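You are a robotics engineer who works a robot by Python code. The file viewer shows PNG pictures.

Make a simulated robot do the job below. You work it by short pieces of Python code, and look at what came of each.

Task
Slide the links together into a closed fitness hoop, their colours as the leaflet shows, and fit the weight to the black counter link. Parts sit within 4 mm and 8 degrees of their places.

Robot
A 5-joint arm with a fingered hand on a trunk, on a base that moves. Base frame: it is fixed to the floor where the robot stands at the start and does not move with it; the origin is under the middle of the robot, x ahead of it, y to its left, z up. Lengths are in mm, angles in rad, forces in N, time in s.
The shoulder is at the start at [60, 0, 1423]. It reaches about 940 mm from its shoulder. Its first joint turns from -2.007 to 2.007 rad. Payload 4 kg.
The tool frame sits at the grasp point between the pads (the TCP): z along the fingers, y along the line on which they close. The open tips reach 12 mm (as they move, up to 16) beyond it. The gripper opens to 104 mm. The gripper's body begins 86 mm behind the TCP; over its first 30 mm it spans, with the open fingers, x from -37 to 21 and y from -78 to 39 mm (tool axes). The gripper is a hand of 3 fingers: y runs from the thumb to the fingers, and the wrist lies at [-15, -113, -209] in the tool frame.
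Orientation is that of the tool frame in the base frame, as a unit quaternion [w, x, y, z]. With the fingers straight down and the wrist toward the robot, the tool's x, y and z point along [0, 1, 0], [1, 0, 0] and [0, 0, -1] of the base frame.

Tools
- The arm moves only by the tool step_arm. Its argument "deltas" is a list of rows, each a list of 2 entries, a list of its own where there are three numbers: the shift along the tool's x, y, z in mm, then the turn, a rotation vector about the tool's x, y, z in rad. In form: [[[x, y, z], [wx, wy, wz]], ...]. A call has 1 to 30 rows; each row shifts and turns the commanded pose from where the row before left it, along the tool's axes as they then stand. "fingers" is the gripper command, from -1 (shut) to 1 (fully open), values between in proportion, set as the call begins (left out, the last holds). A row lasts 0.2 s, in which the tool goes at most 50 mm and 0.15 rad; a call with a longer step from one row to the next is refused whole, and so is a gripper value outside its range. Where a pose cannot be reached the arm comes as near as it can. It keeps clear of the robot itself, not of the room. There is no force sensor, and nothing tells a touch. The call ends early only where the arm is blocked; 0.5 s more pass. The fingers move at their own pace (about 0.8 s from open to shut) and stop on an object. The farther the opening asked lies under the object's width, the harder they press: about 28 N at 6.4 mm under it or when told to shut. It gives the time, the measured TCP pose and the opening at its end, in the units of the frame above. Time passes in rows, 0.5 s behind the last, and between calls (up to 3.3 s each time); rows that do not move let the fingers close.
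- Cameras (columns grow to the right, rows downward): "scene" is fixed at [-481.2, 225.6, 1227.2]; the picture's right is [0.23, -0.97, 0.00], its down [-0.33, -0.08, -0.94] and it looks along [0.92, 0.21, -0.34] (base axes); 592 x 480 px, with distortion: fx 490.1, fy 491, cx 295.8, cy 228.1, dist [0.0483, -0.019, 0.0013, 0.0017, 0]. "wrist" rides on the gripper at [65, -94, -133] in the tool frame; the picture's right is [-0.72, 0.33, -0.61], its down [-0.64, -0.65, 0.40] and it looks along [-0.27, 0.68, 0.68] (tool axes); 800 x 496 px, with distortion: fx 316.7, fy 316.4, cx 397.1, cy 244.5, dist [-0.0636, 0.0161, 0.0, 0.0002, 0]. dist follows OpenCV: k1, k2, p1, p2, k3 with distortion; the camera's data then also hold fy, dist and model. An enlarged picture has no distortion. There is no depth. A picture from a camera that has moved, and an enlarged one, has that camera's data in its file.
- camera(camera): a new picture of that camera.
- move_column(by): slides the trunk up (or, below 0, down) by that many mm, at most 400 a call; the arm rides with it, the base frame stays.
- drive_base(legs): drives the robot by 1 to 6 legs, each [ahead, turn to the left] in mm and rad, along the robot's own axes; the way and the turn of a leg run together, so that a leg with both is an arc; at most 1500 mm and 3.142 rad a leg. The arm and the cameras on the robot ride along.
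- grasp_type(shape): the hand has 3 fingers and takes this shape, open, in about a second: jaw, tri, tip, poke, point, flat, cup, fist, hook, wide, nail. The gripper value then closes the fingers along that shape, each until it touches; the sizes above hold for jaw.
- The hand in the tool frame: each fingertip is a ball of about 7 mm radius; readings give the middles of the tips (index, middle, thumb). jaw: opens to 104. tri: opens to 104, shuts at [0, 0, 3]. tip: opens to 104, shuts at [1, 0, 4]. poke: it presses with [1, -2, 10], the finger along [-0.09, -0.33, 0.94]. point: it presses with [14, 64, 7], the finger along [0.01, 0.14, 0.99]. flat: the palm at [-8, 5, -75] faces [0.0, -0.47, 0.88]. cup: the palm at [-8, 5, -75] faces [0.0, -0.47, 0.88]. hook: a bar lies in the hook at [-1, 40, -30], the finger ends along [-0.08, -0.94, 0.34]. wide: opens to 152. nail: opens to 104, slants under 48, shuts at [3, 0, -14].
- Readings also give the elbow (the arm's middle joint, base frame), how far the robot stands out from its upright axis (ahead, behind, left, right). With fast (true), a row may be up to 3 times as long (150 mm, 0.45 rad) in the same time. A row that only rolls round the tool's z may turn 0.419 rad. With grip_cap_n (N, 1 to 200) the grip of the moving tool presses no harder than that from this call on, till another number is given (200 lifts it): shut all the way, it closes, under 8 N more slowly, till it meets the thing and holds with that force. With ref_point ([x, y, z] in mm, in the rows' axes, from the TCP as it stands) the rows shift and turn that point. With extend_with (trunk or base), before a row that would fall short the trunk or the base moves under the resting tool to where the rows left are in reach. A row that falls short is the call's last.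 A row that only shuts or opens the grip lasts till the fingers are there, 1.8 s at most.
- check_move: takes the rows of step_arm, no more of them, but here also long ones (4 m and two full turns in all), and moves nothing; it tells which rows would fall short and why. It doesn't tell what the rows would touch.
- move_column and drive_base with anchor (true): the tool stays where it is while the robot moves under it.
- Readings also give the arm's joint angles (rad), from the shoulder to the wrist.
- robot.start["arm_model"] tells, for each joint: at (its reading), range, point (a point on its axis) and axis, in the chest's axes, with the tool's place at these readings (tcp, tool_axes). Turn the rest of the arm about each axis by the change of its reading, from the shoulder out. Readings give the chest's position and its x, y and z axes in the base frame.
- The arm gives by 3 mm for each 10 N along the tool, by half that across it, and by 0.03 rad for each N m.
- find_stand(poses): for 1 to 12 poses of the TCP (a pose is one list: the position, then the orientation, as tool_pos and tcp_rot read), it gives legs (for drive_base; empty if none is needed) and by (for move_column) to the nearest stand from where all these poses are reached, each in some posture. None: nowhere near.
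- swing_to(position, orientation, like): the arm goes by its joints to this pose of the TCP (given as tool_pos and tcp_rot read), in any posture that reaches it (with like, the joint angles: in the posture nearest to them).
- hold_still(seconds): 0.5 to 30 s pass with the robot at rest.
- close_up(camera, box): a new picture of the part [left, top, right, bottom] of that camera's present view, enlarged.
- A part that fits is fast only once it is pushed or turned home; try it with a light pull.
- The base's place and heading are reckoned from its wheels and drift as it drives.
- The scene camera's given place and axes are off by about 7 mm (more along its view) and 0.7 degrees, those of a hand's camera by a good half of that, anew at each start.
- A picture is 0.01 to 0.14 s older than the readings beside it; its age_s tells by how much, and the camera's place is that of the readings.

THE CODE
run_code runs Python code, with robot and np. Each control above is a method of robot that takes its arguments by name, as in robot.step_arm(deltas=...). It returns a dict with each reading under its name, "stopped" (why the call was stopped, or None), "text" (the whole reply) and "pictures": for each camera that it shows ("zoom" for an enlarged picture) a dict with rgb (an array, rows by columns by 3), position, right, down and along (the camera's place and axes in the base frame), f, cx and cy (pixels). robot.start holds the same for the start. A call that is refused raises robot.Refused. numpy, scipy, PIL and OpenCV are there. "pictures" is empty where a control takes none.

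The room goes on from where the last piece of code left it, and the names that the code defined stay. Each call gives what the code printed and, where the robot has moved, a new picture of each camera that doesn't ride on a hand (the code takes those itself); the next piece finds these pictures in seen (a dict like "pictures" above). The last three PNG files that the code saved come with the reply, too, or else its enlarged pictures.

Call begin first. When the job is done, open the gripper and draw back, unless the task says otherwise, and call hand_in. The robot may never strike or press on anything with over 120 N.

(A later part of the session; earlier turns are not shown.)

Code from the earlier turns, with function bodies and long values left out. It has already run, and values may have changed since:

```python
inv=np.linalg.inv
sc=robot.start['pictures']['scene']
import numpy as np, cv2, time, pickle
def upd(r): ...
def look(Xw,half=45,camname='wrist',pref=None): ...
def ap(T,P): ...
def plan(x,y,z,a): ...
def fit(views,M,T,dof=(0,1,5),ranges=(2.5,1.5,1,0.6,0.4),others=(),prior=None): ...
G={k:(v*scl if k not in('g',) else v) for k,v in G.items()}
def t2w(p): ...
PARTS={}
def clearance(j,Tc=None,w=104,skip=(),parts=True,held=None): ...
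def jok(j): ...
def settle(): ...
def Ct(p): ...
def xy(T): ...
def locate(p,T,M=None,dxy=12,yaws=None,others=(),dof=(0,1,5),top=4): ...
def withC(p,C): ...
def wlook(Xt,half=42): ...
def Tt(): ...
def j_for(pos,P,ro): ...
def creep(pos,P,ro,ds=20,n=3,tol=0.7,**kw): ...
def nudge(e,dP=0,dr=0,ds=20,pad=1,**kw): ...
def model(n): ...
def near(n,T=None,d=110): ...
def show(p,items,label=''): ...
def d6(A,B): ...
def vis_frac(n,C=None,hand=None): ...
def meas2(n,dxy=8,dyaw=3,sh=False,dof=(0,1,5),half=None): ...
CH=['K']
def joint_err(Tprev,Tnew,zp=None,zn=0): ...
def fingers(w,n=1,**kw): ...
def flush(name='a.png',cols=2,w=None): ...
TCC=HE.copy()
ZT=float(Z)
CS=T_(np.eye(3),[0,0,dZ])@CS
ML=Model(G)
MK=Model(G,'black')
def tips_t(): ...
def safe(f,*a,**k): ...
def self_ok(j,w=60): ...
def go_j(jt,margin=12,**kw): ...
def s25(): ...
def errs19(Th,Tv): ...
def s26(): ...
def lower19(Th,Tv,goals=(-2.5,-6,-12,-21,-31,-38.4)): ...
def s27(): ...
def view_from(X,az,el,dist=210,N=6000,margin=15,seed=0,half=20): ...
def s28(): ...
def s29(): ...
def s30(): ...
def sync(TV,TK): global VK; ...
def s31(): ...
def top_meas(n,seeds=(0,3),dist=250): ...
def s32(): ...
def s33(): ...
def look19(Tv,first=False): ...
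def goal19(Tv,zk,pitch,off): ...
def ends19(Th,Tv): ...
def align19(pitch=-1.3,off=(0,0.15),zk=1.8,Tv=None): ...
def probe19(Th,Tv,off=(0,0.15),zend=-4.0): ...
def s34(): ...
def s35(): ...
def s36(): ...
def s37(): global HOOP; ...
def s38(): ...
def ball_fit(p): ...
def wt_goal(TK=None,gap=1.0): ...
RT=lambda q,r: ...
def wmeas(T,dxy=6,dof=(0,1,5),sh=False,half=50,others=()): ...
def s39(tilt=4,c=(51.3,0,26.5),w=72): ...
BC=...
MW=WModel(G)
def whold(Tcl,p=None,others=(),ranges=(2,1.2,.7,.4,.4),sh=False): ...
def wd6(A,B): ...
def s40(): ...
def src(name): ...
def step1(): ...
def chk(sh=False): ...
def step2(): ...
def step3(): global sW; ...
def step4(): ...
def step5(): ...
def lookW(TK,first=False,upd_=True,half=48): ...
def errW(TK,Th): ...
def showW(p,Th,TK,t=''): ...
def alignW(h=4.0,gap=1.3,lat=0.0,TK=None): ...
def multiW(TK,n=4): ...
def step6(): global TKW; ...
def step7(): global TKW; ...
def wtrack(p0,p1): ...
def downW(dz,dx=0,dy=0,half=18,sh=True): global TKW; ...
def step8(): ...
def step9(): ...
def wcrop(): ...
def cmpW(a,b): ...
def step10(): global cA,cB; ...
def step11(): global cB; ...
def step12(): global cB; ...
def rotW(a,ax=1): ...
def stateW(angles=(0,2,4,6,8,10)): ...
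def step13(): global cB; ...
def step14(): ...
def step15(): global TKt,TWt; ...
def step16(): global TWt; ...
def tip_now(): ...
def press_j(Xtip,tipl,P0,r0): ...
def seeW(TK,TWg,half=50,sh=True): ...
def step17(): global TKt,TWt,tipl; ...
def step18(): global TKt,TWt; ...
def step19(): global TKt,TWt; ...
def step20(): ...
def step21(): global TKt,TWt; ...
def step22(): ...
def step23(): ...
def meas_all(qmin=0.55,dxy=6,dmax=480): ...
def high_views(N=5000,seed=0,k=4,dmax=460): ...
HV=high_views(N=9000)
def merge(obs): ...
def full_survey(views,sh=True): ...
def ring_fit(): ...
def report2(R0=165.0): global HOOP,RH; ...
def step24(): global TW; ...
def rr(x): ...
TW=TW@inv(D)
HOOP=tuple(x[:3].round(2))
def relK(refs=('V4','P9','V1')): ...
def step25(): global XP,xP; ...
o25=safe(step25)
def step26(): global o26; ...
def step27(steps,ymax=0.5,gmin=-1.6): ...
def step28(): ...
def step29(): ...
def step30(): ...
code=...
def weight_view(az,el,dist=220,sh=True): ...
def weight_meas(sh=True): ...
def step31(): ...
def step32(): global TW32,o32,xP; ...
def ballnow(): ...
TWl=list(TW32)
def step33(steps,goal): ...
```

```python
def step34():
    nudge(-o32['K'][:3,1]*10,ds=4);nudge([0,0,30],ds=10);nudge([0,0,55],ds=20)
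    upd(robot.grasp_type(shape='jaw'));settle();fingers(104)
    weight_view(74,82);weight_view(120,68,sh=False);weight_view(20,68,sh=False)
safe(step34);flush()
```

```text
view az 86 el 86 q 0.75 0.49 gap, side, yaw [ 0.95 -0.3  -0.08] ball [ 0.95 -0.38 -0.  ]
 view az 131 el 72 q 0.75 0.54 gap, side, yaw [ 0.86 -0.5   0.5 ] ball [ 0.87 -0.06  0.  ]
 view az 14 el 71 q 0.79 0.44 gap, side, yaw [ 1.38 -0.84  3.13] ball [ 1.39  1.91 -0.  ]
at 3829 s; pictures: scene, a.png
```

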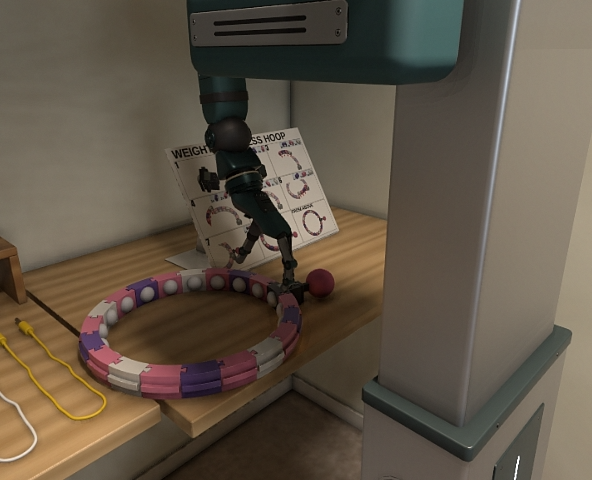

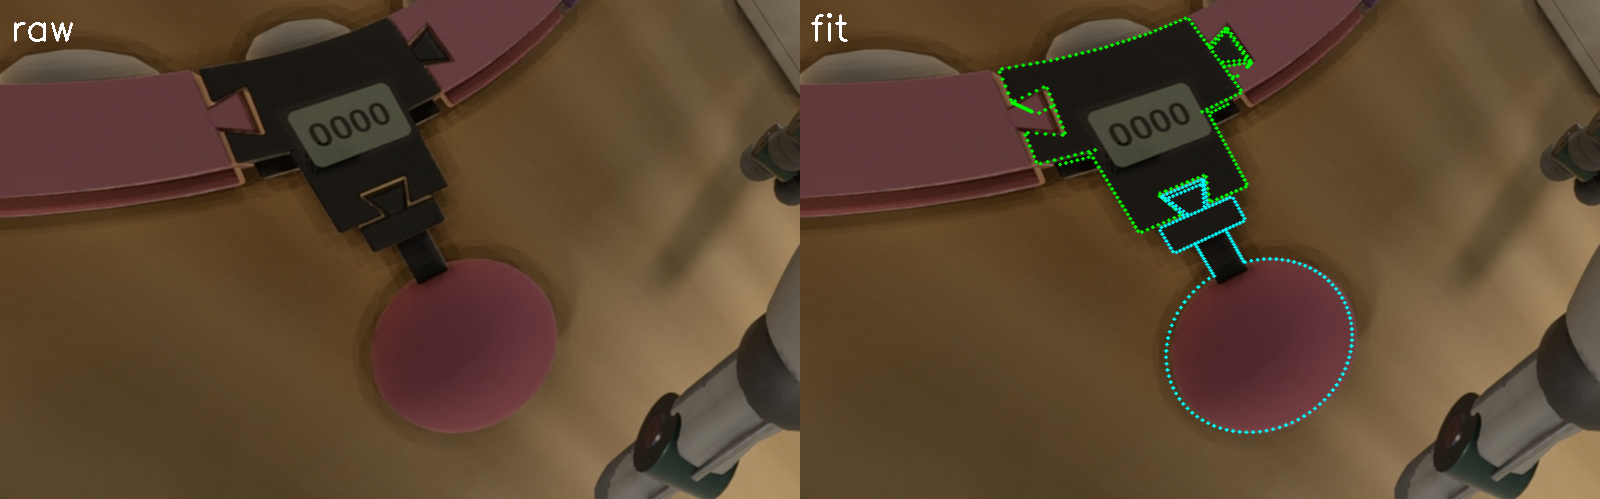

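```python
def smeas(names,T0s=None):
    out={}
    for k in names:
        T0=PARTS[k] if T0s is None else T0s[k]
        p=look(t2w(PARTS[k][:3,3]+[0,0,20]),45,'scene',pref=withC(sc,TW@CS));T,q=locate(p,T0,model(k),dxy=5,yaws=np.radians([-2,0,2]),others=near(k),top=2);out[k]=T
    return out
def step35():
    global xP,o35,s35
    X=ap(PARTS['W2'],np.array([[0,0,G['H']+7.]]))[0]
    j,xP,T=press_j(X,tipl,2.155,0.108);print(j.round(2),xP,clearance(j,w=6,skip=('table','W2')),self_ok(j))
    assert jok(j) and clearance(j,w=6,skip=('table','W2'))[0]>5
    jh=j_for(T[:3,3]+[0,0,60],*xP);print(jh.round(2),self_ok(jh),clearance(jh,w=104))
    assert jok(jh) and self_ok(jh) and self_ok(j)
    go_j(jh,margin=15)
    upd(robot.grasp_type(shape='poke'));settle();creep(T[:3,3]+[0,0,12],*xP,n=2,ds=12);settle()
    T2,q,p=meas2('W2',dxy=5);o35=T2;print(q,(xy(T2)-xy(PARTS['W2'])).round(1),'tip',ap(inv(T2),tips_t()).round(1))
    show(wlook(T2[:3,3]+[0,0,25],70),[(ML,T2)],'')
    s35=smeas(['V3','P6','W2','P10','V5'])
safe(step35);flush()
```

```text
[-0.69  1.78  0.    2.    0.   -1.63  0.11] [2.155 0.108] (2.6777232947956993, 'P6') True
ERR AssertionError() [('safe', 69), ('step35', 11)]
at 3829 s; pictures: a.png
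```

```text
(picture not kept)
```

```python
def step35():
    global xP,o35,s35
    X=ap(PARTS['W2'],np.array([[0,0,G['H']+7.]]))[0]
    j,xP,T=press_j(X,tipl,2.155,0.108);cl=clearance(j,w=6,skip=('table','W2','P6','P10'));print(j.round(2),xP,cl,self_ok(j))
    assert jok(j) and cl[0]>10
    jh=j_for(T[:3,3]+[0,0,60],*xP);print(jh.round(2),self_ok(jh),clearance(jh,w=104))
    assert jok(jh) and self_ok(jh) and self_ok(j)
    go_j(jh,margin=15)
    upd(robot.grasp_type(shape='poke'));settle();creep(T[:3,3]+[0,0,12],*xP,n=2,ds=12);settle()
    T2,q,p=meas2('W2',dxy=5);o35=T2;print(q,(xy(T2)-xy(PARTS['W2'])).round(1),'tip',ap(inv(T2),tips_t()).round(1))
    show(wlook(T2[:3,3]+[0,0,25],70),[(ML,T2)],'')
    s35=smeas(['V3','P6','W2','P10','V5'])
safe(step35);flush()
```

```text
[-0.69  1.78  0.    2.    0.   -1.63  0.11] [2.155 0.108] (30.386156856403147, 'V5') True
[-0.69  1.62  0.    2.2   0.   -1.67  0.11] True (40.7468200810946, 'P10')
{'q': 0.78, 'rms': 0.106, 'n': 142} [-0.7  0.2  0.   0.2] tip [[  2.2   1.2  56.3]
 [-18.8  16.1 100.5]
 [ -3.8  16.9  96.7]]
at 3841 s; pictures: scene, a.png
```

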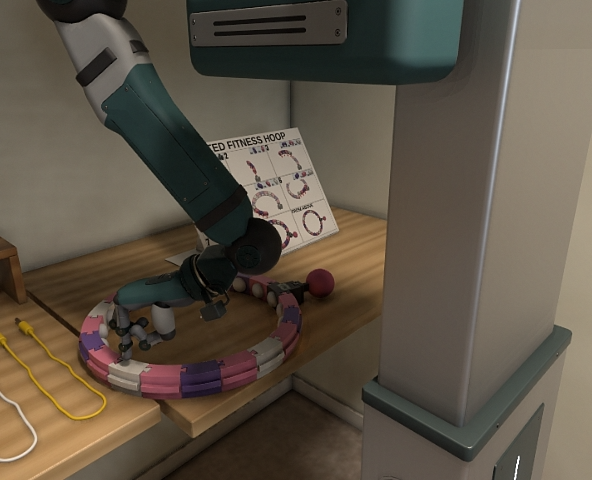

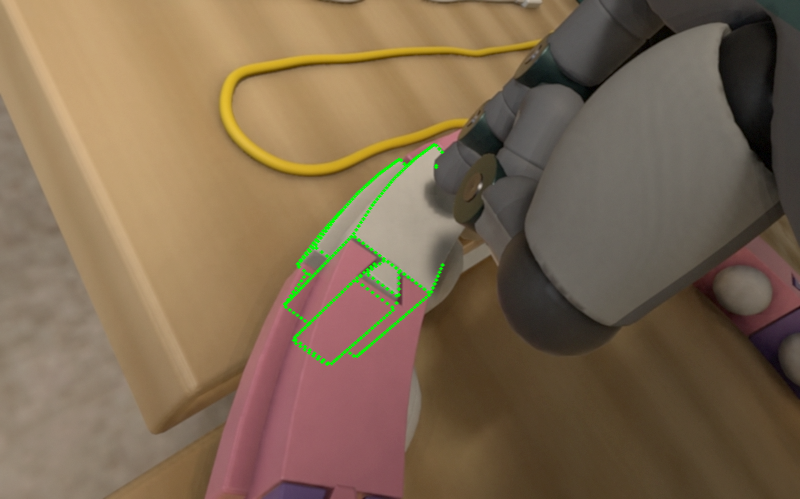

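```python
def dS(names=('P6','W2','P10')):
    s=smeas(names,s35);return {n:xy(inv(s35[n])@s[n])[[0,1,3]].round(2).tolist() for n in names}
def step36():
    X=ap(o35,np.array([[3,6,G['H']+7+3.]]))[0];nudge(X-tip_now(),ds=4);settle();print('tip z %.1f'%(tip_now()[2]-ZT))
    nudge([0,0,ZT+43.4-tip_now()[2]],ds=1.2);settle();print('tip z %.1f'%(tip_now()[2]-ZT),dS())
    for it in range(5):
        nudge([1.1,-0.1,min(0,ZT+43.7-tip_now()[2])*0.7-0.3],ds=1.0);settle();d=dS();print('tip',ap(inv(o35),tips_t())[0].round(1),d)
        if d['W2'][1]<-2.0 or abs(d['W2'][0])>2: break
    nudge([0,0,8],ds=3);settle();print(dS(('V3','P6','W2','P10','V5')))
safe(step36);flush()
```

```text
tip z 48.5
tip z 44.5 {'P6': [0.08, -0.03, -0.21], 'W2': [-0.09, -0.05, -0.0], 'P10': [-0.58, -0.28, -0.2]}
tip [ 0.6  5.3 44.7] {'P6': [-0.02, -0.69, -0.02], 'W2': [-0.22, -1.83, 0.69], 'P10': [-1.06, -1.82, -1.3]}
tip [ 0.1  5.1 43.8] {'P6': [-0.06, -0.82, 0.1], 'W2': [-0.38, -1.92, 0.69], 'P10': [-1.26, -1.88, -1.34]}
tip [-0.2  3.7 43.6] {'P6': [-0.08, -0.84, 0.17], 'W2': [-0.48, -1.99, 0.71], 'P10': [-1.41, -1.85, -1.5]}
tip [-2.4  4.7 43.8] {'P6': [-0.14, -2.49, 0.19], 'W2': [-1.43, -2.72, 0.88], 'P10': [-1.94, -1.05, -0.79]}
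{'V3': [0.06, -1.22, -1.07], 'P6': [-0.19, -2.18, 0.8], 'W2': [-1.43, -3.11, 1.03], 'P10': [-1.85, -2.17, -2.56], 'V5': [-0.23, -0.92, -0.99]}
at 3851 s; pictures: scene, a.png
```

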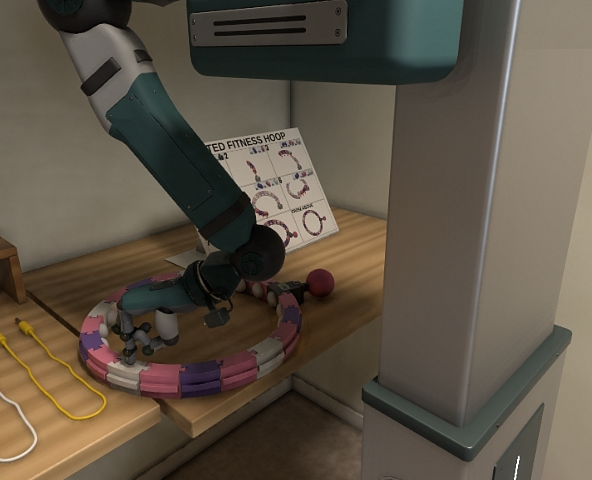

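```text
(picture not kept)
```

```python
def step37():
    nudge([0,0,25],ds=10);nudge([0,0,40],ds=20)
    upd(robot.grasp_type(shape='jaw'));settle()
    return full_survey([HV[2],HV[3],HV[1],HV[0]],sh=False)
obs=safe(step37);report2(165.4);flush()
```

```text
views [[0.1, -0.1, 0.0, 0.0, 0.0, 0.1], [0.1, -0.0, -0.0, 0.2, 0.0, -0.0], [0.6, 0.4, -0.1, -0.2, -0.1, -0.1], [-0.9, -0.2, 0.1, -0.0, 0.1, 0.0]] rms 0.15 seen [3, 3, 4, 4, 4, 3, 2, 2, 3, 3, 3, 3, 3, 3, 3, 3, 3, 3, 3, 3]
hoop [ 191.06 -139.68 -105.71  165.84]
 0 K    rad  -0.8 along   0.8 yaw  -0.5 | joint -0.21  1.08 bend -1.27 | from K   0.0   0.0
 1 P1   rad  -0.1 along   0.5 yaw  -0.2 | joint  0.16  0.22 bend  0.35 | from K  -0.0  -0.2
 2 V1   rad   0.5 along   0.0 yaw  -0.1 | joint  0.42  0.18 bend  0.02 | from K  -0.0  -0.5
 3 P2   rad   0.1 along  -0.6 yaw  -0.1 | joint -0.46  0.10 bend  0.06 | from K  -1.1  -0.7
 4 W1   rad  -0.4 along  -1.1 yaw  -0.2 | joint -0.30  0.05 bend -0.11 | from K  -1.9  -0.6
 5 P5   rad  -0.7 along  -1.2 yaw  -0.1 | joint -0.15  0.24 bend  0.05 | from K  -2.5  -0.1
 6 V2   rad  -0.6 along  -0.6 yaw  -0.4 | joint  0.13  1.02 bend -0.30 | from K  -2.4   1.2
 7 P3   rad  -0.6 along   0.4 yaw   0.1 | joint -0.15  1.40 bend  0.50 | from K  -2.2   2.9
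 8 W3   rad   0.2 along   1.1 yaw  -1.4 | joint  0.03  1.15 bend -1.47 | from K  -1.0   4.2
 9 P4   rad   1.4 along   0.9 yaw  -0.3 | joint  0.04  0.69 bend  1.15 | from K   0.8   4.4
10 V3   rad   1.6 along   0.0 yaw   0.6 | joint  0.19  0.24 bend  0.89 | from K   1.7   3.8
11 P6   rad   0.5 along  -0.8 yaw   0.5 | joint -0.45  0.11 bend -0.08 | from K   1.3   2.9
12 W2   rad  -0.4 along  -1.1 yaw  -0.1 | joint -0.34  0.26 bend -0.67 | from K   1.1   2.4
13 P10  rad  -0.4 along  -0.3 yaw  -0.3 | joint  0.02  1.31 bend -0.20 | from K   1.6   2.8
14 V5   rad  -0.6 along   0.4 yaw   0.9 | joint -0.09  1.20 bend  1.26 | from K   1.8   3.0
15 P7   rad  -0.7 along   0.9 yaw  -0.6 | joint -0.04  0.83 bend -1.51 | from K   1.9   2.8
16 W4   rad   0.5 along   0.7 yaw  -0.6 | joint  0.46  0.32 bend -0.07 | from K   3.2   1.9
17 P9   rad   0.7 along   0.2 yaw  -0.1 | joint -0.35  0.32 bend  0.56 | from K   3.2   0.7
18 V4   rad   0.2 along  -0.3 yaw   0.2 | joint -0.49  0.19 bend  0.33 | from K   2.2  -0.4
19 P8   rad  -0.5 along   0.0 yaw   0.8 | joint -0.19  0.90 bend  0.51 | from K   1.0  -0.5
at 3874 s; pictures: scene, a.png
```

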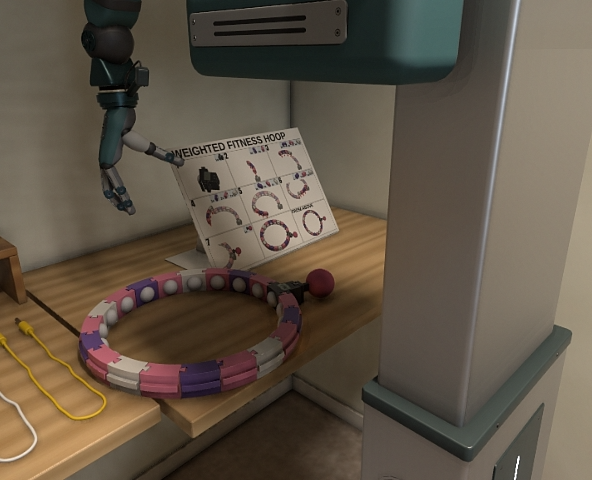

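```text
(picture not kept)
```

```python
def step38():
    global XP,xP,o25
    X=ap(PARTS['K'],np.array([[32,-15.9-7-8,28.]]))[0];XP=X
    j,xP,T=press_j(X+[0,0,55],tipl,2.155,0.108)
    go_j(j_for(T[:3,3]+[0,0,25],*xP),margin=15)
    upd(robot.grasp_type(shape='poke'));settle();creep(T[:3,3],*xP,n=1);settle()
    o25=relK();step26()
def step39(steps):
    ey=o26['K'][:3,1];base=[]
    for s in steps:
        nudge(ey*s,ds=1.0);settle();o=relK(('V4',))
        e=joint_err(o['P8'],o['K'],0)[[0,1,3]];e2=joint_err(o['V4'],o['P8'],0)[[0,1,3]];e3=joint_err(o['K'],o['P1'],0)[[0,1,3]]
        gap=-15.9-7-ap(inv(o26['K']),tips_t())[0][1]
        print('gap %.1f'%gap,'V4-P8',e2.round(2),'P8-K',e.round(2),'K-P1',e3.round(2))
        if gap<0.9: break
    show(wlook(ap(PARTS['K'],np.array([[25,-10,25.]]))[0],45),[],'')
safe(step38);safe(step39,[2.5,1.2,0.8,0.6,0.6]);flush()
```

```text
[ 0.57  1.94  0.    2.01  0.   -1.8   0.11] True (16.381839981130295, 'V4') (-4.633305213136822, 'WT')
{'K': [0.71, 0.32, 0.2], 'P8': [0.41, 0.48, 0.04], 'P1': [0.95, 0.19, 0.05], 'V4': [0.18, 0.54, 0.36], 'V1': [1.21, 0.1, -0.18]}
tips in K [[ 31.7 -29.9  27.6]
 [ 39.4 -52.6  71.6]
 [ 26.6 -45.2  69. ]]
gap 4.7 V4-P8 [-0.01  1.24  0.16] P8-K [-0.2   1.8  -0.99] K-P1 [ 0.63  0.84 -0.28]
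gap 3.1 V4-P8 [-0.03  1.01  0.33] P8-K [-0.1   1.61 -1.42] K-P1 [0.34 0.8  0.13]
gap 3.1 V4-P8 [-0.01  1.03  0.24] P8-K [-0.13  1.62 -1.38] K-P1 [0.33 0.79 0.13]
gap 0.9 V4-P8 [-0.01  1.19  0.17] P8-K [ 0.09  1.64 -0.61] K-P1 [ 0.22  0.05 -0.12]
at 3890 s; pictures: scene, a.png
```

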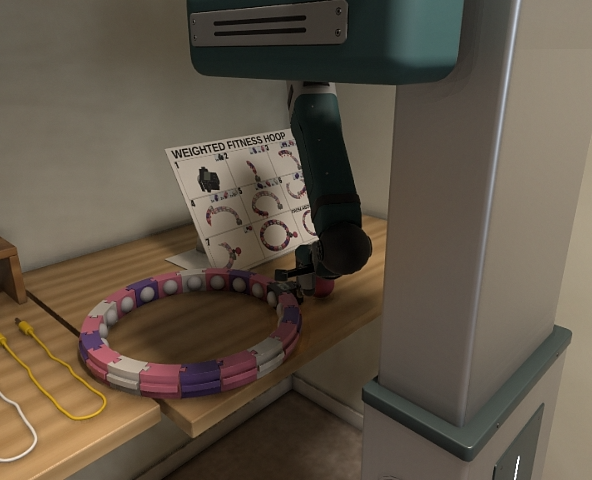

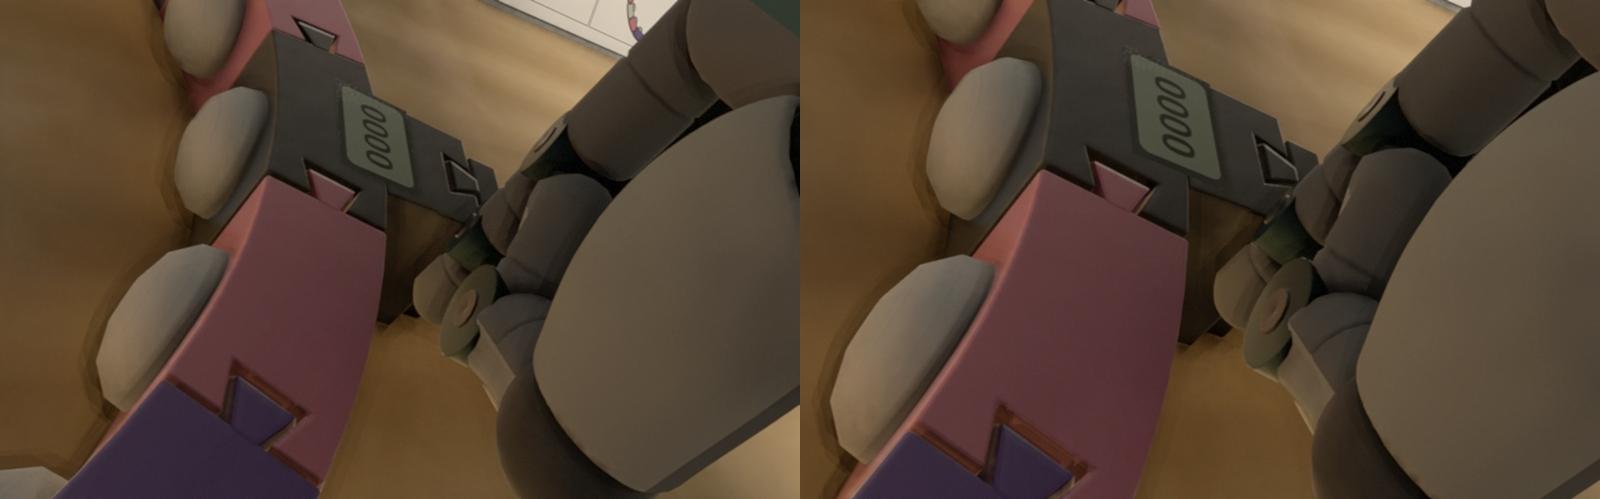

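```python
safe(step39,[0.6]);obs=safe(step28);report2(165.4);flush()
```

```text
gap -0.1 V4-P8 [0.02 1.38 0.21] P8-K [ 0.08  1.6  -0.63] K-P1 [ 0.2  -0.05 -0.16]
views [[1.4, -0.3, -0.1, -0.6, -0.1, -0.0], [0.3, 0.5, -0.1, 0.1, -0.0, -0.0], [-0.6, 0.1, 0.1, 0.1, 0.1, 0.0], [-1.0, -0.3, 0.1, 0.2, 0.1, 0.0]] rms 0.18 seen [3, 3, 4, 4, 4, 3, 2, 2, 3, 3, 3, 3, 3, 3, 3, 3, 3, 3, 3, 3]
hoop [ 191.57 -139.74 -105.7   165.56]
 0 K    rad  -0.6 along   1.1 yaw   0.3 | joint -0.12  1.30 bend -0.28 | from K   0.0   0.0
 1 P1   rad  -0.0 along   0.6 yaw  -0.0 | joint  0.47 -0.08 bend -0.26 | from K   0.5  -0.6
 2 V1   rad   0.5 along   0.2 yaw   0.0 | joint  0.42  0.12 bend  0.04 | from K   0.8  -1.2
 3 P2   rad   0.0 along  -0.4 yaw   0.2 | joint -0.40  0.07 bend  0.13 | from K   0.1  -1.7
 4 W1   rad  -0.4 along  -0.9 yaw  -0.0 | joint -0.13 -0.11 bend -0.20 | from K  -0.5  -2.2
 5 P5   rad  -0.9 along  -1.1 yaw   0.1 | joint -0.11  0.07 bend  0.12 | from K  -1.1  -2.3
 6 V2   rad  -0.8 along  -0.8 yaw  -0.5 | joint  0.26  0.61 bend -0.58 | from K  -1.1  -1.8
 7 P3   rad  -0.7 along   0.3 yaw   0.0 | joint -0.11  1.33 bend  0.49 | from K  -1.1  -0.6
 8 W3   rad   0.1 along   1.0 yaw  -1.5 | joint  0.03  1.03 bend -1.47 | from K  -0.3   0.3
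 9 P4   rad   1.3 along   0.8 yaw  -0.3 | joint  0.03  0.61 bend  1.18 | from K   0.9   0.3
10 V3   rad   1.6 along   0.1 yaw   0.6 | joint  0.18  0.28 bend  0.85 | from K   1.3  -0.2
11 P6   rad   0.5 along  -0.8 yaw   0.5 | joint -0.45 -0.07 bend -0.03 | from K   0.3  -1.0
12 W2   rad  -0.4 along  -1.1 yaw  -0.2 | joint -0.34  0.19 bend -0.70 | from K  -0.4  -1.3
13 P10  rad  -0.3 along  -0.3 yaw  -0.4 | joint  0.04  1.21 bend -0.18 | from K  -0.1  -0.4
14 V5   rad  -0.5 along   0.4 yaw   0.8 | joint -0.09  1.11 bend  1.15 | from K  -0.1   0.2
15 P7   rad  -0.7 along   0.8 yaw  -0.6 | joint -0.17  0.71 bend -1.44 | from K  -0.1   0.6
16 W4   rad   0.6 along   0.5 yaw  -0.7 | joint  0.49  0.19 bend -0.01 | from K   1.3   0.1
17 P9   rad   0.7 along  -0.1 yaw  -0.2 | joint -0.38  0.12 bend  0.49 | from K   1.5  -0.7
18 V4   rad   0.2 along  -0.6 yaw   0.4 | joint -0.38  0.19 bend  0.54 | from K   0.9  -1.3
19 P8   rad  -0.3 along   0.2 yaw   0.5 | joint  0.00  1.19 bend  0.15 | from K   0.4  -0.8
at 3914 s; pictures: scene, a.png
```

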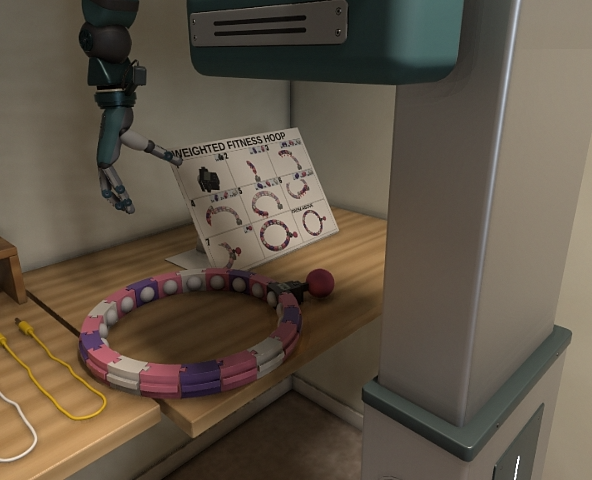

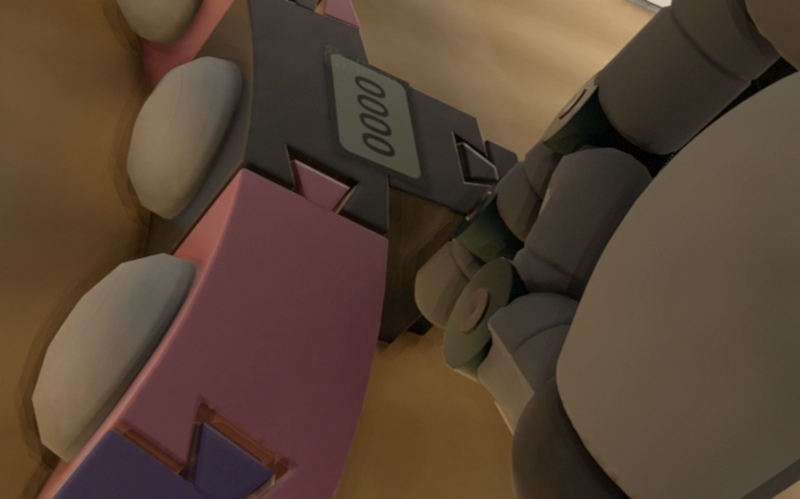

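```python
def step40():
    # heights and tilts from the fixed camera and the present high view together
    C=Tt()@TCC;out=[]
    for n in CH:
        if vis_frac(n,C,104)<0.9: continue
        p=wlook(PARTS[n][:3,3]+[0,0,20],40);T,q,_=meas2(n,dxy=4)
        T6,q=fit([(p,Ct(p))],model(n),T,dof=range(6),ranges=(1.5,1,.6,.4),others=near(n));d=d6(T,T6);out.append('%s z %.1f tilt %.1f %.1f q %.2f'%(n,d[2],d[3],d[4],q['q']))
    print('\n'.join(out))
    weight_view(120,68,sh=False);weight_view(20,68,sh=False);weight_view(74,82)
safe(step40);flush()
```

```text
K z -1.0 tilt 0.2 -0.1 q 0.78
P1 z -0.2 tilt -0.4 0.1 q 0.91
V1 z 0.1 tilt -1.2 0.2 q 0.76
P2 z 0.9 tilt 0.0 -0.3 q 0.83
W1 z -0.0 tilt 0.4 0.0 q 0.82
P5 z 0.5 tilt 0.1 3.8 q 0.76
V2 z -3.9 tilt 1.1 1.7 q 0.67
W3 z 0.3 tilt -0.2 -0.2 q 0.89
P4 z 0.1 tilt -0.8 0.5 q 0.93
V3 z -1.0 tilt 1.0 0.0 q 0.84
P6 z -0.7 tilt -0.4 -0.1 q 0.94
W2 z -0.6 tilt -0.1 0.0 q 0.96
P10 z -1.9 tilt -0.2 0.4 q 0.89
V5 z -2.1 tilt -0.5 0.7 q 0.79
P7 z 1.9 tilt 0.6 1.5 q 0.64
W4 z -1.5 tilt 0.1 0.3 q 0.84
P9 z 2.9 tilt 0.5 1.8 q 0.79
V4 z -0.1 tilt 0.1 2.0 q 0.79
P8 z -0.4 tilt 0.6 1.0 q 0.78
 view az 128 el 72 q 0.72 0.52 gap, side, yaw [ 0.79 -0.83 -1.42] ball [ 0.74 -2.08 -0.  ]
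 view az 12 el 73 q 0.79 0.57 gap, side, yaw [ 0.73 -0.32 -2.32] ball [ 0.63 -2.35 -0.  ]
 view az 61 el 87 q 0.78 0.48 gap, side, yaw [ 0.72 -0.71 -0.9 ] ball [ 0.69 -1.5  -0.  ]
at 3921 s; pictures: scene, a.png
```

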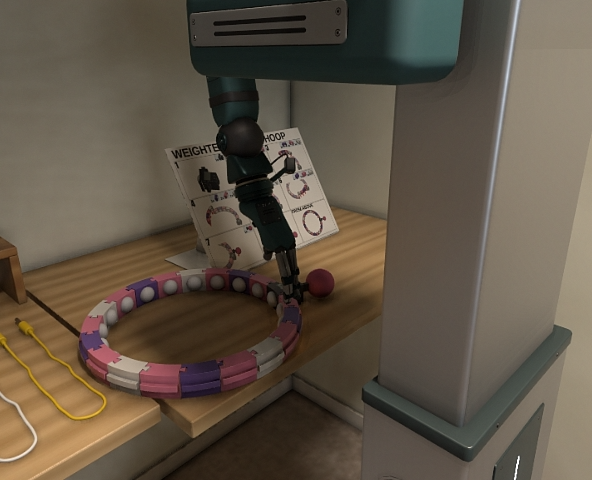

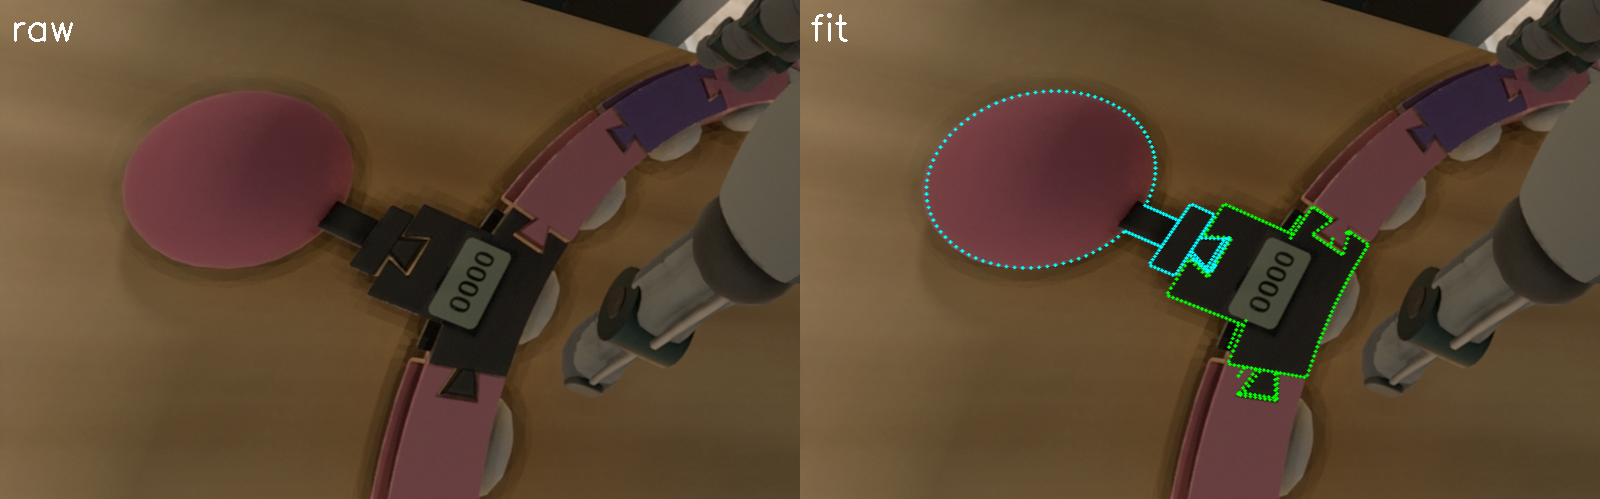

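```python
def step41():
    global xP,o32,TW32,TWl
    TK=PARTS['K'];Xl=np.array([[G['kx']+1+52,-48.5,27.]]);X=ap(TK,Xl)[0]
    j,xP,T=press_j(X,tipl,2.155,0.108);assert jok(j) and clearance(j,w=6,skip=('table','WT'))[0]>10
    go_j(j_for(T[:3,3]+[0,0,85],*xP),margin=15)
    upd(robot.grasp_type(shape='poke'));settle();creep(T[:3,3]+[0,0,45],*xP,n=1);settle()
    o32=relK(('V4',));pos=Tt()[:3,3]+ap(o32['K'],Xl)[0]-tip_now()
    creep(pos,*xP,n=2,ds=8,tol=1.0);settle()
    o32=relK(('V4',));print('tips in K',ap(inv(o32['K']),tips_t())[0].round(1));TW32=weight_meas(sh=False);TWl=list(TW32)
    bs=[]
    ey=o32['K'][:3,1]
    for s in (1.5,1.2,1.0,0.8,0.7,0.7,0.6,0.6,0.6,0.6):
        nudge(ey*s,ds=1.0);settle();TK,d,b,q=ballnow();ty=ap(inv(o32['K']),tips_t())[0][1]
        print('tip y %.1f'%ty,'K',xy(inv(o32['K'])@TK)[[0,1,3]].round(2),'joint',d.round(2),'ball',b.round(2),q)
        if (ty>-44 and b[1]>-3.7) or ty>-42.3: break
safe(step41);flush()
```

```text
tips in K [ 91.7 -49.   27.4]
 view az 137 el 41 q 0.82 0.53 gap, side, yaw [ 1.04 -0.17 -5.12] ball [ 0.7  -4.65 -0.  ]
tip y -46.4 K [0.26 0.95 0.03] joint [ 1.51  0.26 -5.12] ball [ 1.17 -4.23  0.  ] 0.56
tip y -45.8 K [ 0.4   0.19 -0.01] joint [ 1.43  0.28 -5.08] ball [ 1.1  -4.17  0.  ] 0.56
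tip y -45.4 K [0.25 0.84 0.03] joint [ 1.44  0.22 -5.11] ball [ 1.1  -4.26 -0.  ] 0.55
tip y -44.6 K [0.28 0.19 0.03] joint [ 1.16 -0.06 -5.21] ball [ 0.82 -4.62 -0.  ] 0.56
tip y -43.8 K [-0.22  0.77  0.02] joint [ 1.41  0.21 -5.16] ball [ 1.07 -4.31 -0.  ] 0.53
tip y -43.6 K [ 0.59 -0.31  0.01] joint [ 1.2   0.05 -5.14] ball [ 0.86 -4.46 -0.  ] 0.58
tip y -42.1 K [ 0.89  0.76 -0.01] joint [ 1.27  0.06 -5.08] ball [ 0.93 -4.39 -0.  ] 0.56
at 3943 s; pictures: scene, a.png
```

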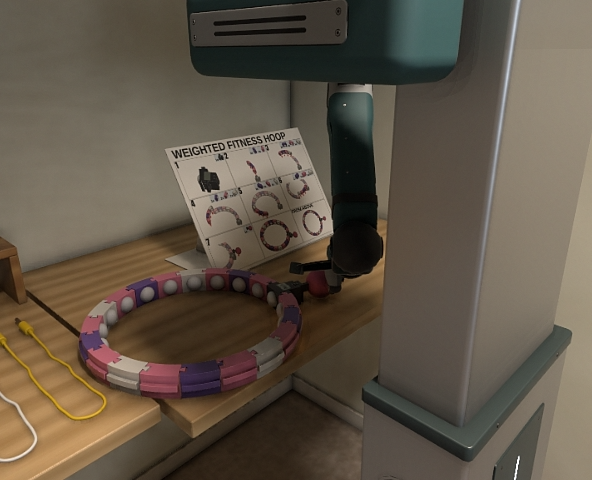

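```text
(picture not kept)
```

```python
def step42():
    ey=o32['K'][:3,1]
    for s in (0.6,0.6,0.6,0.6,0.6):
        nudge(ey*s,ds=1.0);settle();TK,d,b,q=ballnow();ty=ap(inv(o32['K']),tips_t())[0][1]
        print('tip y %.1f'%ty,'K',xy(inv(o32['K'])@TK)[[0,1,3]].round(2),'joint',d.round(2),'ball',b.round(2),q)
        if b[1]>-3.55 or d[2]>-4.1 or ty>-39.8: break
safe(step42);flush()
```

```text
tip y -42.2 K [ 0.11 -0.2  -0.03] joint [ 1.31  0.27 -5.22] ball [ 0.97 -4.31 -0.  ] 0.55
tip y -40.6 K [0.5  0.3  0.03] joint [ 1.35  0.23 -5.21] ball [ 1.   -4.34 -0.  ] 0.55
tip y -40.4 K [0.29 0.17 0.06] joint [ 1.19 -0.05 -5.12] ball [ 0.85 -4.54 -0.  ] 0.56
tip y -39.9 K [-0.04  0.23 -0.58] joint [ 1.32  0.43 -4.65] ball [ 1.03 -3.64 -0.  ] 0.57
tip y -39.2 K [ 1.91  1.48 -1.12] joint [ 1.45  0.83 -3.94] ball [ 1.23 -2.63 -0.  ] 0.54
at 3948 s; pictures: scene, a.png
```

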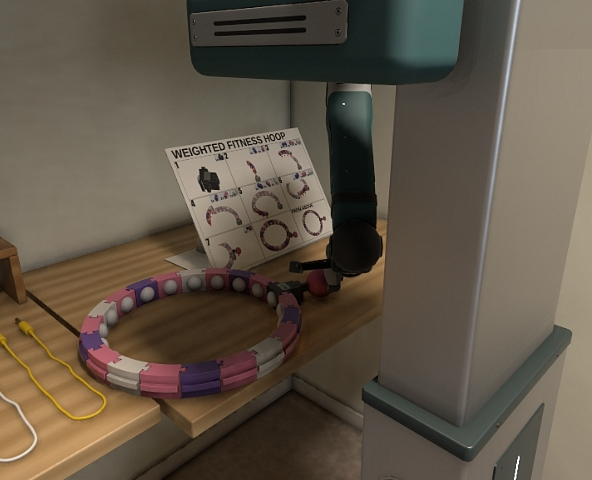

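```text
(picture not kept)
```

```python
def step43():
    nudge(-o32['K'][:3,1]*10,ds=4);settle();TK,d,b,q=ballnow();print('K',xy(inv(o32['K'])@TK)[[0,1,3]].round(2),'joint',d.round(2),'ball',b.round(2),q)
    nudge([0,0,30],ds=10);nudge([0,0,55],ds=20)
    upd(robot.grasp_type(shape='jaw'));settle();fingers(104)
    weight_view(74,82);weight_view(120,68,sh=False);weight_view(20,68,sh=False)
    return full_survey([HV[2],HV[3],HV[1],HV[0]],sh=False)
obs=safe(step43);report2(165.4);flush()
```

```text
K [ 0.29 -0.19  0.03] joint [ 1.4   0.22 -5.12] ball [ 1.06 -4.27 -0.  ] 0.54
 view az 83 el 86 q 0.82 0.46 gap, side, yaw [ 0.72 -0.57 -1.78] ball [ 0.65 -2.14 -0.  ]
 view az 129 el 72 q 0.76 0.54 gap, side, yaw [ 0.64 -0.69 -1.38] ball [ 0.59 -1.9   0.  ]
 view az 12 el 71 q 0.76 0.48 gap, side, yaw [ 0.77 -0.37 -1.84] ball [ 0.69 -1.99 -0.  ]
views [[0.4, -0.2, 0.0, 0.1, -0.0, -0.0], [-0.4, -0.4, -0.0, -0.1, 0.0, 0.0], [0.2, 1.1, 0.0, -0.0, -0.1, -0.0], [-0.2, -0.5, -0.0, -0.0, 0.1, 0.0]] rms 0.14 seen [3, 3, 4, 4, 4, 3, 3, 2, 3, 3, 3, 3, 3, 3, 3, 2, 3, 2, 3, 3]
hoop [ 191.15 -139.93 -105.7   165.57]
 0 K    rad  -0.6 along   1.1 yaw   0.3 | joint -0.14  1.32 bend -0.28 | from K  -0.0   0.0
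 1 P1   rad   0.0 along   0.7 yaw   0.0 | joint  0.48 -0.03 bend -0.25 | from K   0.5  -0.6
 2 V1   rad   0.5 along   0.2 yaw   0.0 | joint  0.37  0.15 bend -0.00 | from K   0.8  -1.1
 3 P2   rad   0.0 along  -0.4 yaw   0.2 | joint -0.43 -0.05 bend  0.17 | from K   0.1  -1.7
 4 W1   rad  -0.4 along  -0.9 yaw   0.0 | joint -0.11 -0.07 bend -0.15 | from K  -0.5  -2.2
 5 P5   rad  -0.9 along  -1.1 yaw   0.1 | joint -0.17  0.09 bend  0.03 | from K  -1.1  -2.3
 6 V2   rad  -0.8 along  -0.8 yaw  -0.5 | joint  0.22  0.58 bend -0.57 | from K  -1.2  -1.8
 7 P3   rad  -0.7 along   0.3 yaw  -0.0 | joint -0.08  1.35 bend  0.51 | from K  -1.1  -0.6
 8 W3   rad   0.1 along   1.0 yaw  -1.5 | joint  0.01  1.02 bend -1.47 | from K  -0.3   0.3
 9 P4   rad   1.3 along   0.8 yaw  -0.4 | joint -0.01  0.60 bend  1.12 | from K   0.9   0.3
10 V3   rad   1.6 along  -0.0 yaw   0.6 | joint  0.19  0.16 bend  0.94 | from K   1.3  -0.4
11 P6   rad   0.5 along  -0.9 yaw   0.5 | joint -0.47 -0.02 bend -0.10 | from K   0.3  -1.2
12 W2   rad  -0.4 along  -1.2 yaw  -0.2 | joint -0.34  0.20 bend -0.68 | from K  -0.3  -1.4
13 P10  rad  -0.3 along  -0.3 yaw  -0.4 | joint  0.01  1.23 bend -0.21 | from K  -0.1  -0.5
14 V5   rad  -0.6 along   0.3 yaw   0.8 | joint -0.11  1.06 bend  1.24 | from K  -0.2   0.1
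15 P7   rad  -0.6 along   0.8 yaw  -0.6 | joint  0.03  0.72 bend -1.42 | from K  -0.0   0.5
16 W4   rad   0.7 along   0.5 yaw  -0.7 | joint  0.44  0.27 bend -0.08 | from K   1.3   0.1
17 P9   rad   0.8 along   0.0 yaw  -0.1 | joint -0.38  0.24 bend  0.54 | from K   1.5  -0.6
18 V4   rad   0.2 along  -0.5 yaw   0.3 | joint -0.41  0.12 bend  0.47 | from K   0.9  -1.3
19 P8   rad  -0.3 along   0.2 yaw   0.5 | joint -0.01  1.18 bend  0.20 | from K   0.4  -0.8
at 3992 s; pictures: scene, a.png
```

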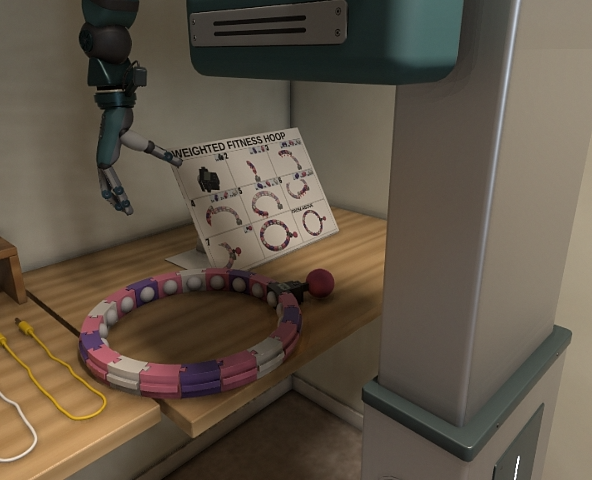

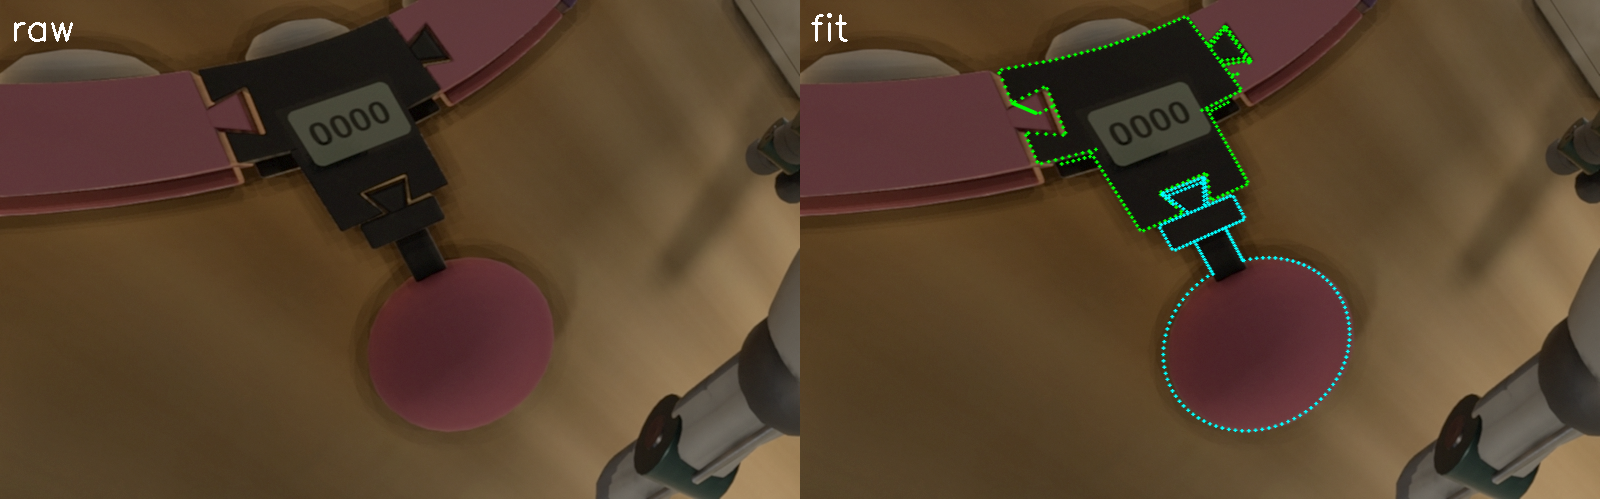

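```python
def step44():
    global xP,o32,TW32,TWl
    TK=PARTS['K'];Xl=np.array([[G['kx']+1+52,-47,27.]]);X=ap(TK,Xl)[0]
    j,xP,T=press_j(X,tipl,2.155,0.108);assert jok(j) and clearance(j,w=6,skip=('table','WT'))[0]>10
    go_j(j_for(T[:3,3]+[0,0,85],*xP),margin=15)
    upd(robot.grasp_type(shape='poke'));settle();creep(T[:3,3]+[0,0,45],*xP,n=1);settle()
    o32=relK(('V4',));pos=Tt()[:3,3]+ap(o32['K'],Xl)[0]-tip_now()
    creep(pos,*xP,n=2,ds=8,tol=1.0);settle()
    o32=relK(('V4',));TW32=weight_meas(sh=False);TWl=list(TW32);ey=o32['K'][:3,1]
    TK,d0,b0,q=ballnow();print('start',d0.round(2),b0.round(2))
    ty=lambda:ap(inv(o32['K']),tips_t())[0][1]
    for t in (-39.3,-38.6,-37.9,-37.2):
        nudge(ey*(t-2-ty()),ds=2);settle();nudge(ey*(t-ty()),ds=0.8);settle();t1=ty();TK,d1,b1,q=ballnow()
        nudge(-ey*5,ds=1.5);settle();TK,d,b,q=ballnow()
        print('pushed to %.1f'%t1,'then',b1.round(2),'| after','K',xy(inv(o32['K'])@TK)[[0,1,3]].round(2),'joint',d.round(2),'ball',b.round(2),q)
        if b[1]-b0[1]>0.9: break
safe(step44);flush()
```

```text
view az 136 el 41 q 0.73 0.62 gap, side, yaw [ 0.35 -0.93 -3.88] ball [ 0.13 -4.33 -0.  ]
start [ 0.35 -0.98 -3.83] [ 0.13 -4.35  0.  ]
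pushed to -39.7 then [ 0.02 -3.72  0.  ] | after K [ 0.43  0.32 -0.72] joint [ 0.28 -0.63 -3.2 ] ball [ 0.12 -3.43 -0.  ] 0.6
at 4007 s; pictures: scene, a.png
```

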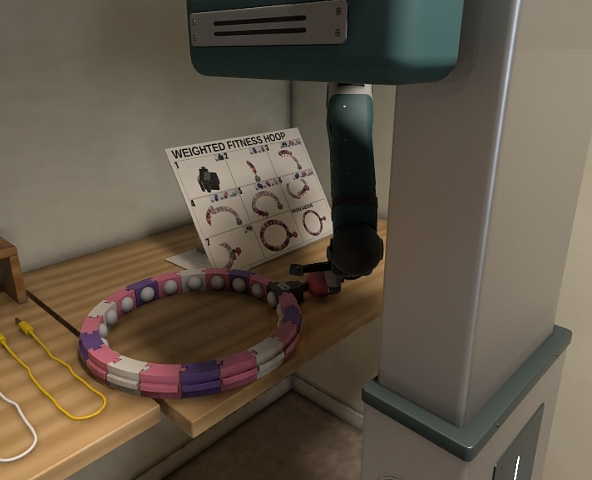

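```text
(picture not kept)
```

```python
def step45():
    nudge(-o32['K'][:3,1]*5,ds=4);nudge([0,0,30],ds=10);nudge([0,0,55],ds=20)
    upd(robot.grasp_type(shape='jaw'));settle();fingers(104)
    weight_view(74,82);weight_view(120,68,sh=False);weight_view(20,68,sh=False)
safe(step45);flush()
```

```text
view az 79 el 87 q 0.81 0.45 gap, side, yaw [ 0.93 -0.67 -0.47] ball [ 0.91 -1.09 -0.  ]
 view az 130 el 72 q 0.74 0.57 gap, side, yaw [ 0.5  -0.68 -1.33] ball [ 0.45 -1.84 -0.  ]
 view az 12 el 71 q 0.76 0.48 gap, side, yaw [ 1.31 -1.09  1.22] ball [ 1.33 -0.02 -0.  ]
at 4024 s; pictures: scene, a.png
```

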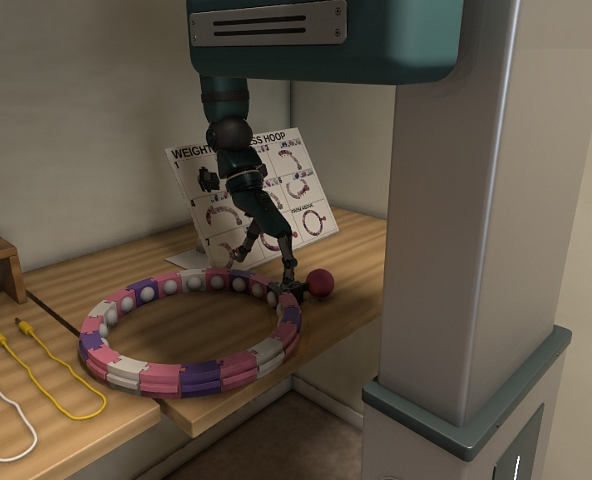

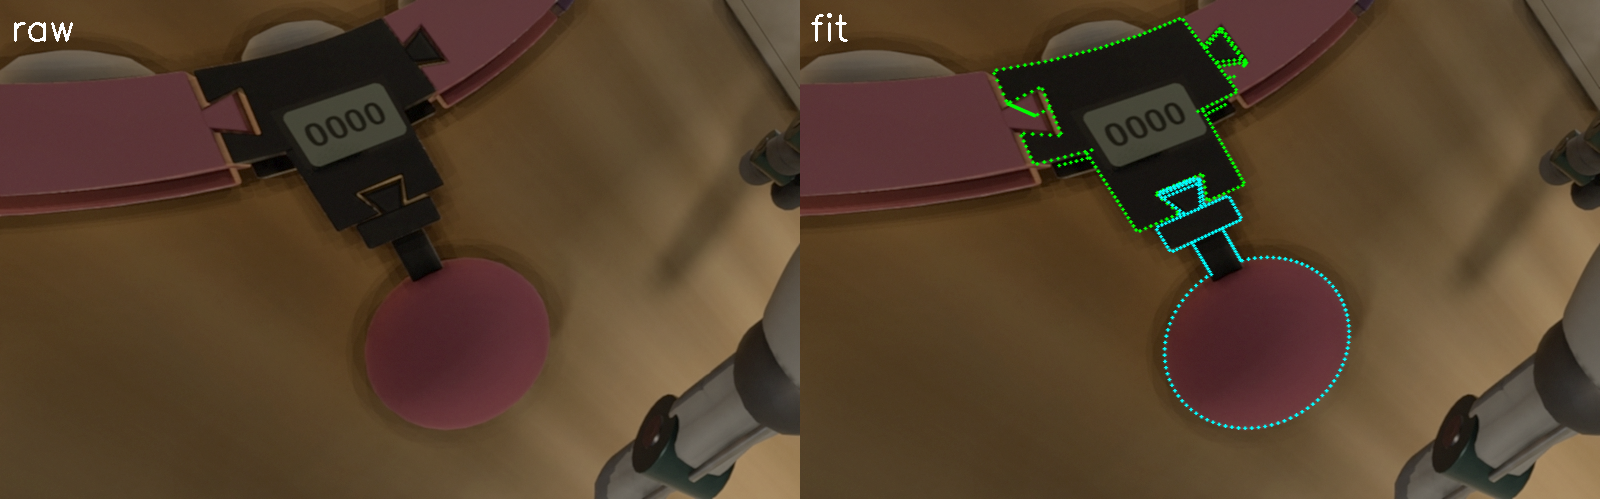

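```python
obs=safe(full_survey,[HV[2],HV[3],HV[1],HV[0]],False);report2(165.4)
show(wlook(np.r_[HOOP[0]-10,HOOP[1]-40,ZT+20],260),[],'final');flush()
```

```text
views [[0.1, -0.1, -0.1, 0.2, -0.1, -0.0], [-0.9, 0.2, -0.1, -0.0, 0.0, 0.0], [0.8, -0.1, 0.2, -0.3, -0.0, -0.0], [-0.0, 0.0, 0.0, 0.1, 0.0, 0.0]] rms 0.15 seen [3, 3, 4, 4, 4, 3, 2, 2, 3, 3, 3, 3, 3, 3, 3, 3, 3, 2, 3, 3]
hoop [ 191.34 -140.05 -105.71  165.9 ]
 0 K    rad  -0.6 along   1.1 yaw   0.2 | joint -0.16  1.40 bend -0.32 | from K   0.0  -0.0
 1 P1   rad   0.0 along   0.6 yaw   0.0 | joint  0.48  0.06 bend -0.22 | from K   0.5  -0.5
 2 V1   rad   0.5 along   0.1 yaw   0.0 | joint  0.40  0.13 bend  0.01 | from K   0.9  -1.0
 3 P2   rad   0.0 along  -0.5 yaw   0.1 | joint -0.40  0.14 bend  0.07 | from K   0.2  -1.5
 4 W1   rad  -0.4 along  -0.9 yaw  -0.0 | joint -0.13  0.10 bend -0.11 | from K  -0.3  -1.8
 5 P5   rad  -0.8 along  -1.0 yaw   0.0 | joint -0.14  0.31 bend  0.05 | from K  -0.8  -1.8
 6 V2   rad  -0.7 along  -0.6 yaw  -0.5 | joint  0.22  0.70 bend -0.50 | from K  -0.7  -1.3
 7 P3   rad  -0.7 along   0.4 yaw   0.0 | joint -0.13  1.40 bend  0.48 | from K  -0.6  -0.2
 8 W3   rad   0.1 along   1.0 yaw  -1.4 | joint  0.01  1.13 bend -1.46 | from K   0.3   0.6
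 9 P4   rad   1.3 along   0.8 yaw  -0.3 | joint  0.01  0.68 bend  1.16 | from K   1.5   0.5
10 V3   rad   1.5 along  -0.0 yaw   0.6 | joint  0.18  0.25 bend  0.85 | from K   1.9  -0.3
11 P6   rad   0.5 along  -0.9 yaw   0.5 | joint -0.43  0.10 bend -0.05 | from K   1.0  -1.1
12 W2   rad  -0.4 along  -1.2 yaw  -0.2 | joint -0.36  0.25 bend -0.68 | from K   0.2  -1.4
13 P10  rad  -0.4 along  -0.3 yaw  -0.4 | joint  0.03  1.30 bend -0.22 | from K   0.4  -0.7
14 V5   rad  -0.6 along   0.4 yaw   0.8 | joint -0.10  1.19 bend  1.20 | from K   0.3  -0.1
15 P7   rad  -0.6 along   0.9 yaw  -0.6 | joint -0.04  0.86 bend -1.45 | from K   0.3   0.3
16 W4   rad   0.7 along   0.5 yaw  -0.6 | joint  0.49  0.31 bend -0.01 | from K   1.6  -0.1
17 P9   rad   0.8 along   0.0 yaw  -0.1 | joint -0.38  0.34 bend  0.53 | from K   1.7  -0.8
18 V4   rad   0.2 along  -0.5 yaw   0.4 | joint -0.38  0.22 bend  0.51 | from K   1.0  -1.5
19 P8   rad  -0.3 along   0.1 yaw   0.6 | joint  0.02  1.26 bend  0.16 | from K   0.5  -0.9
at 4049 s; pictures: scene, a.png
```

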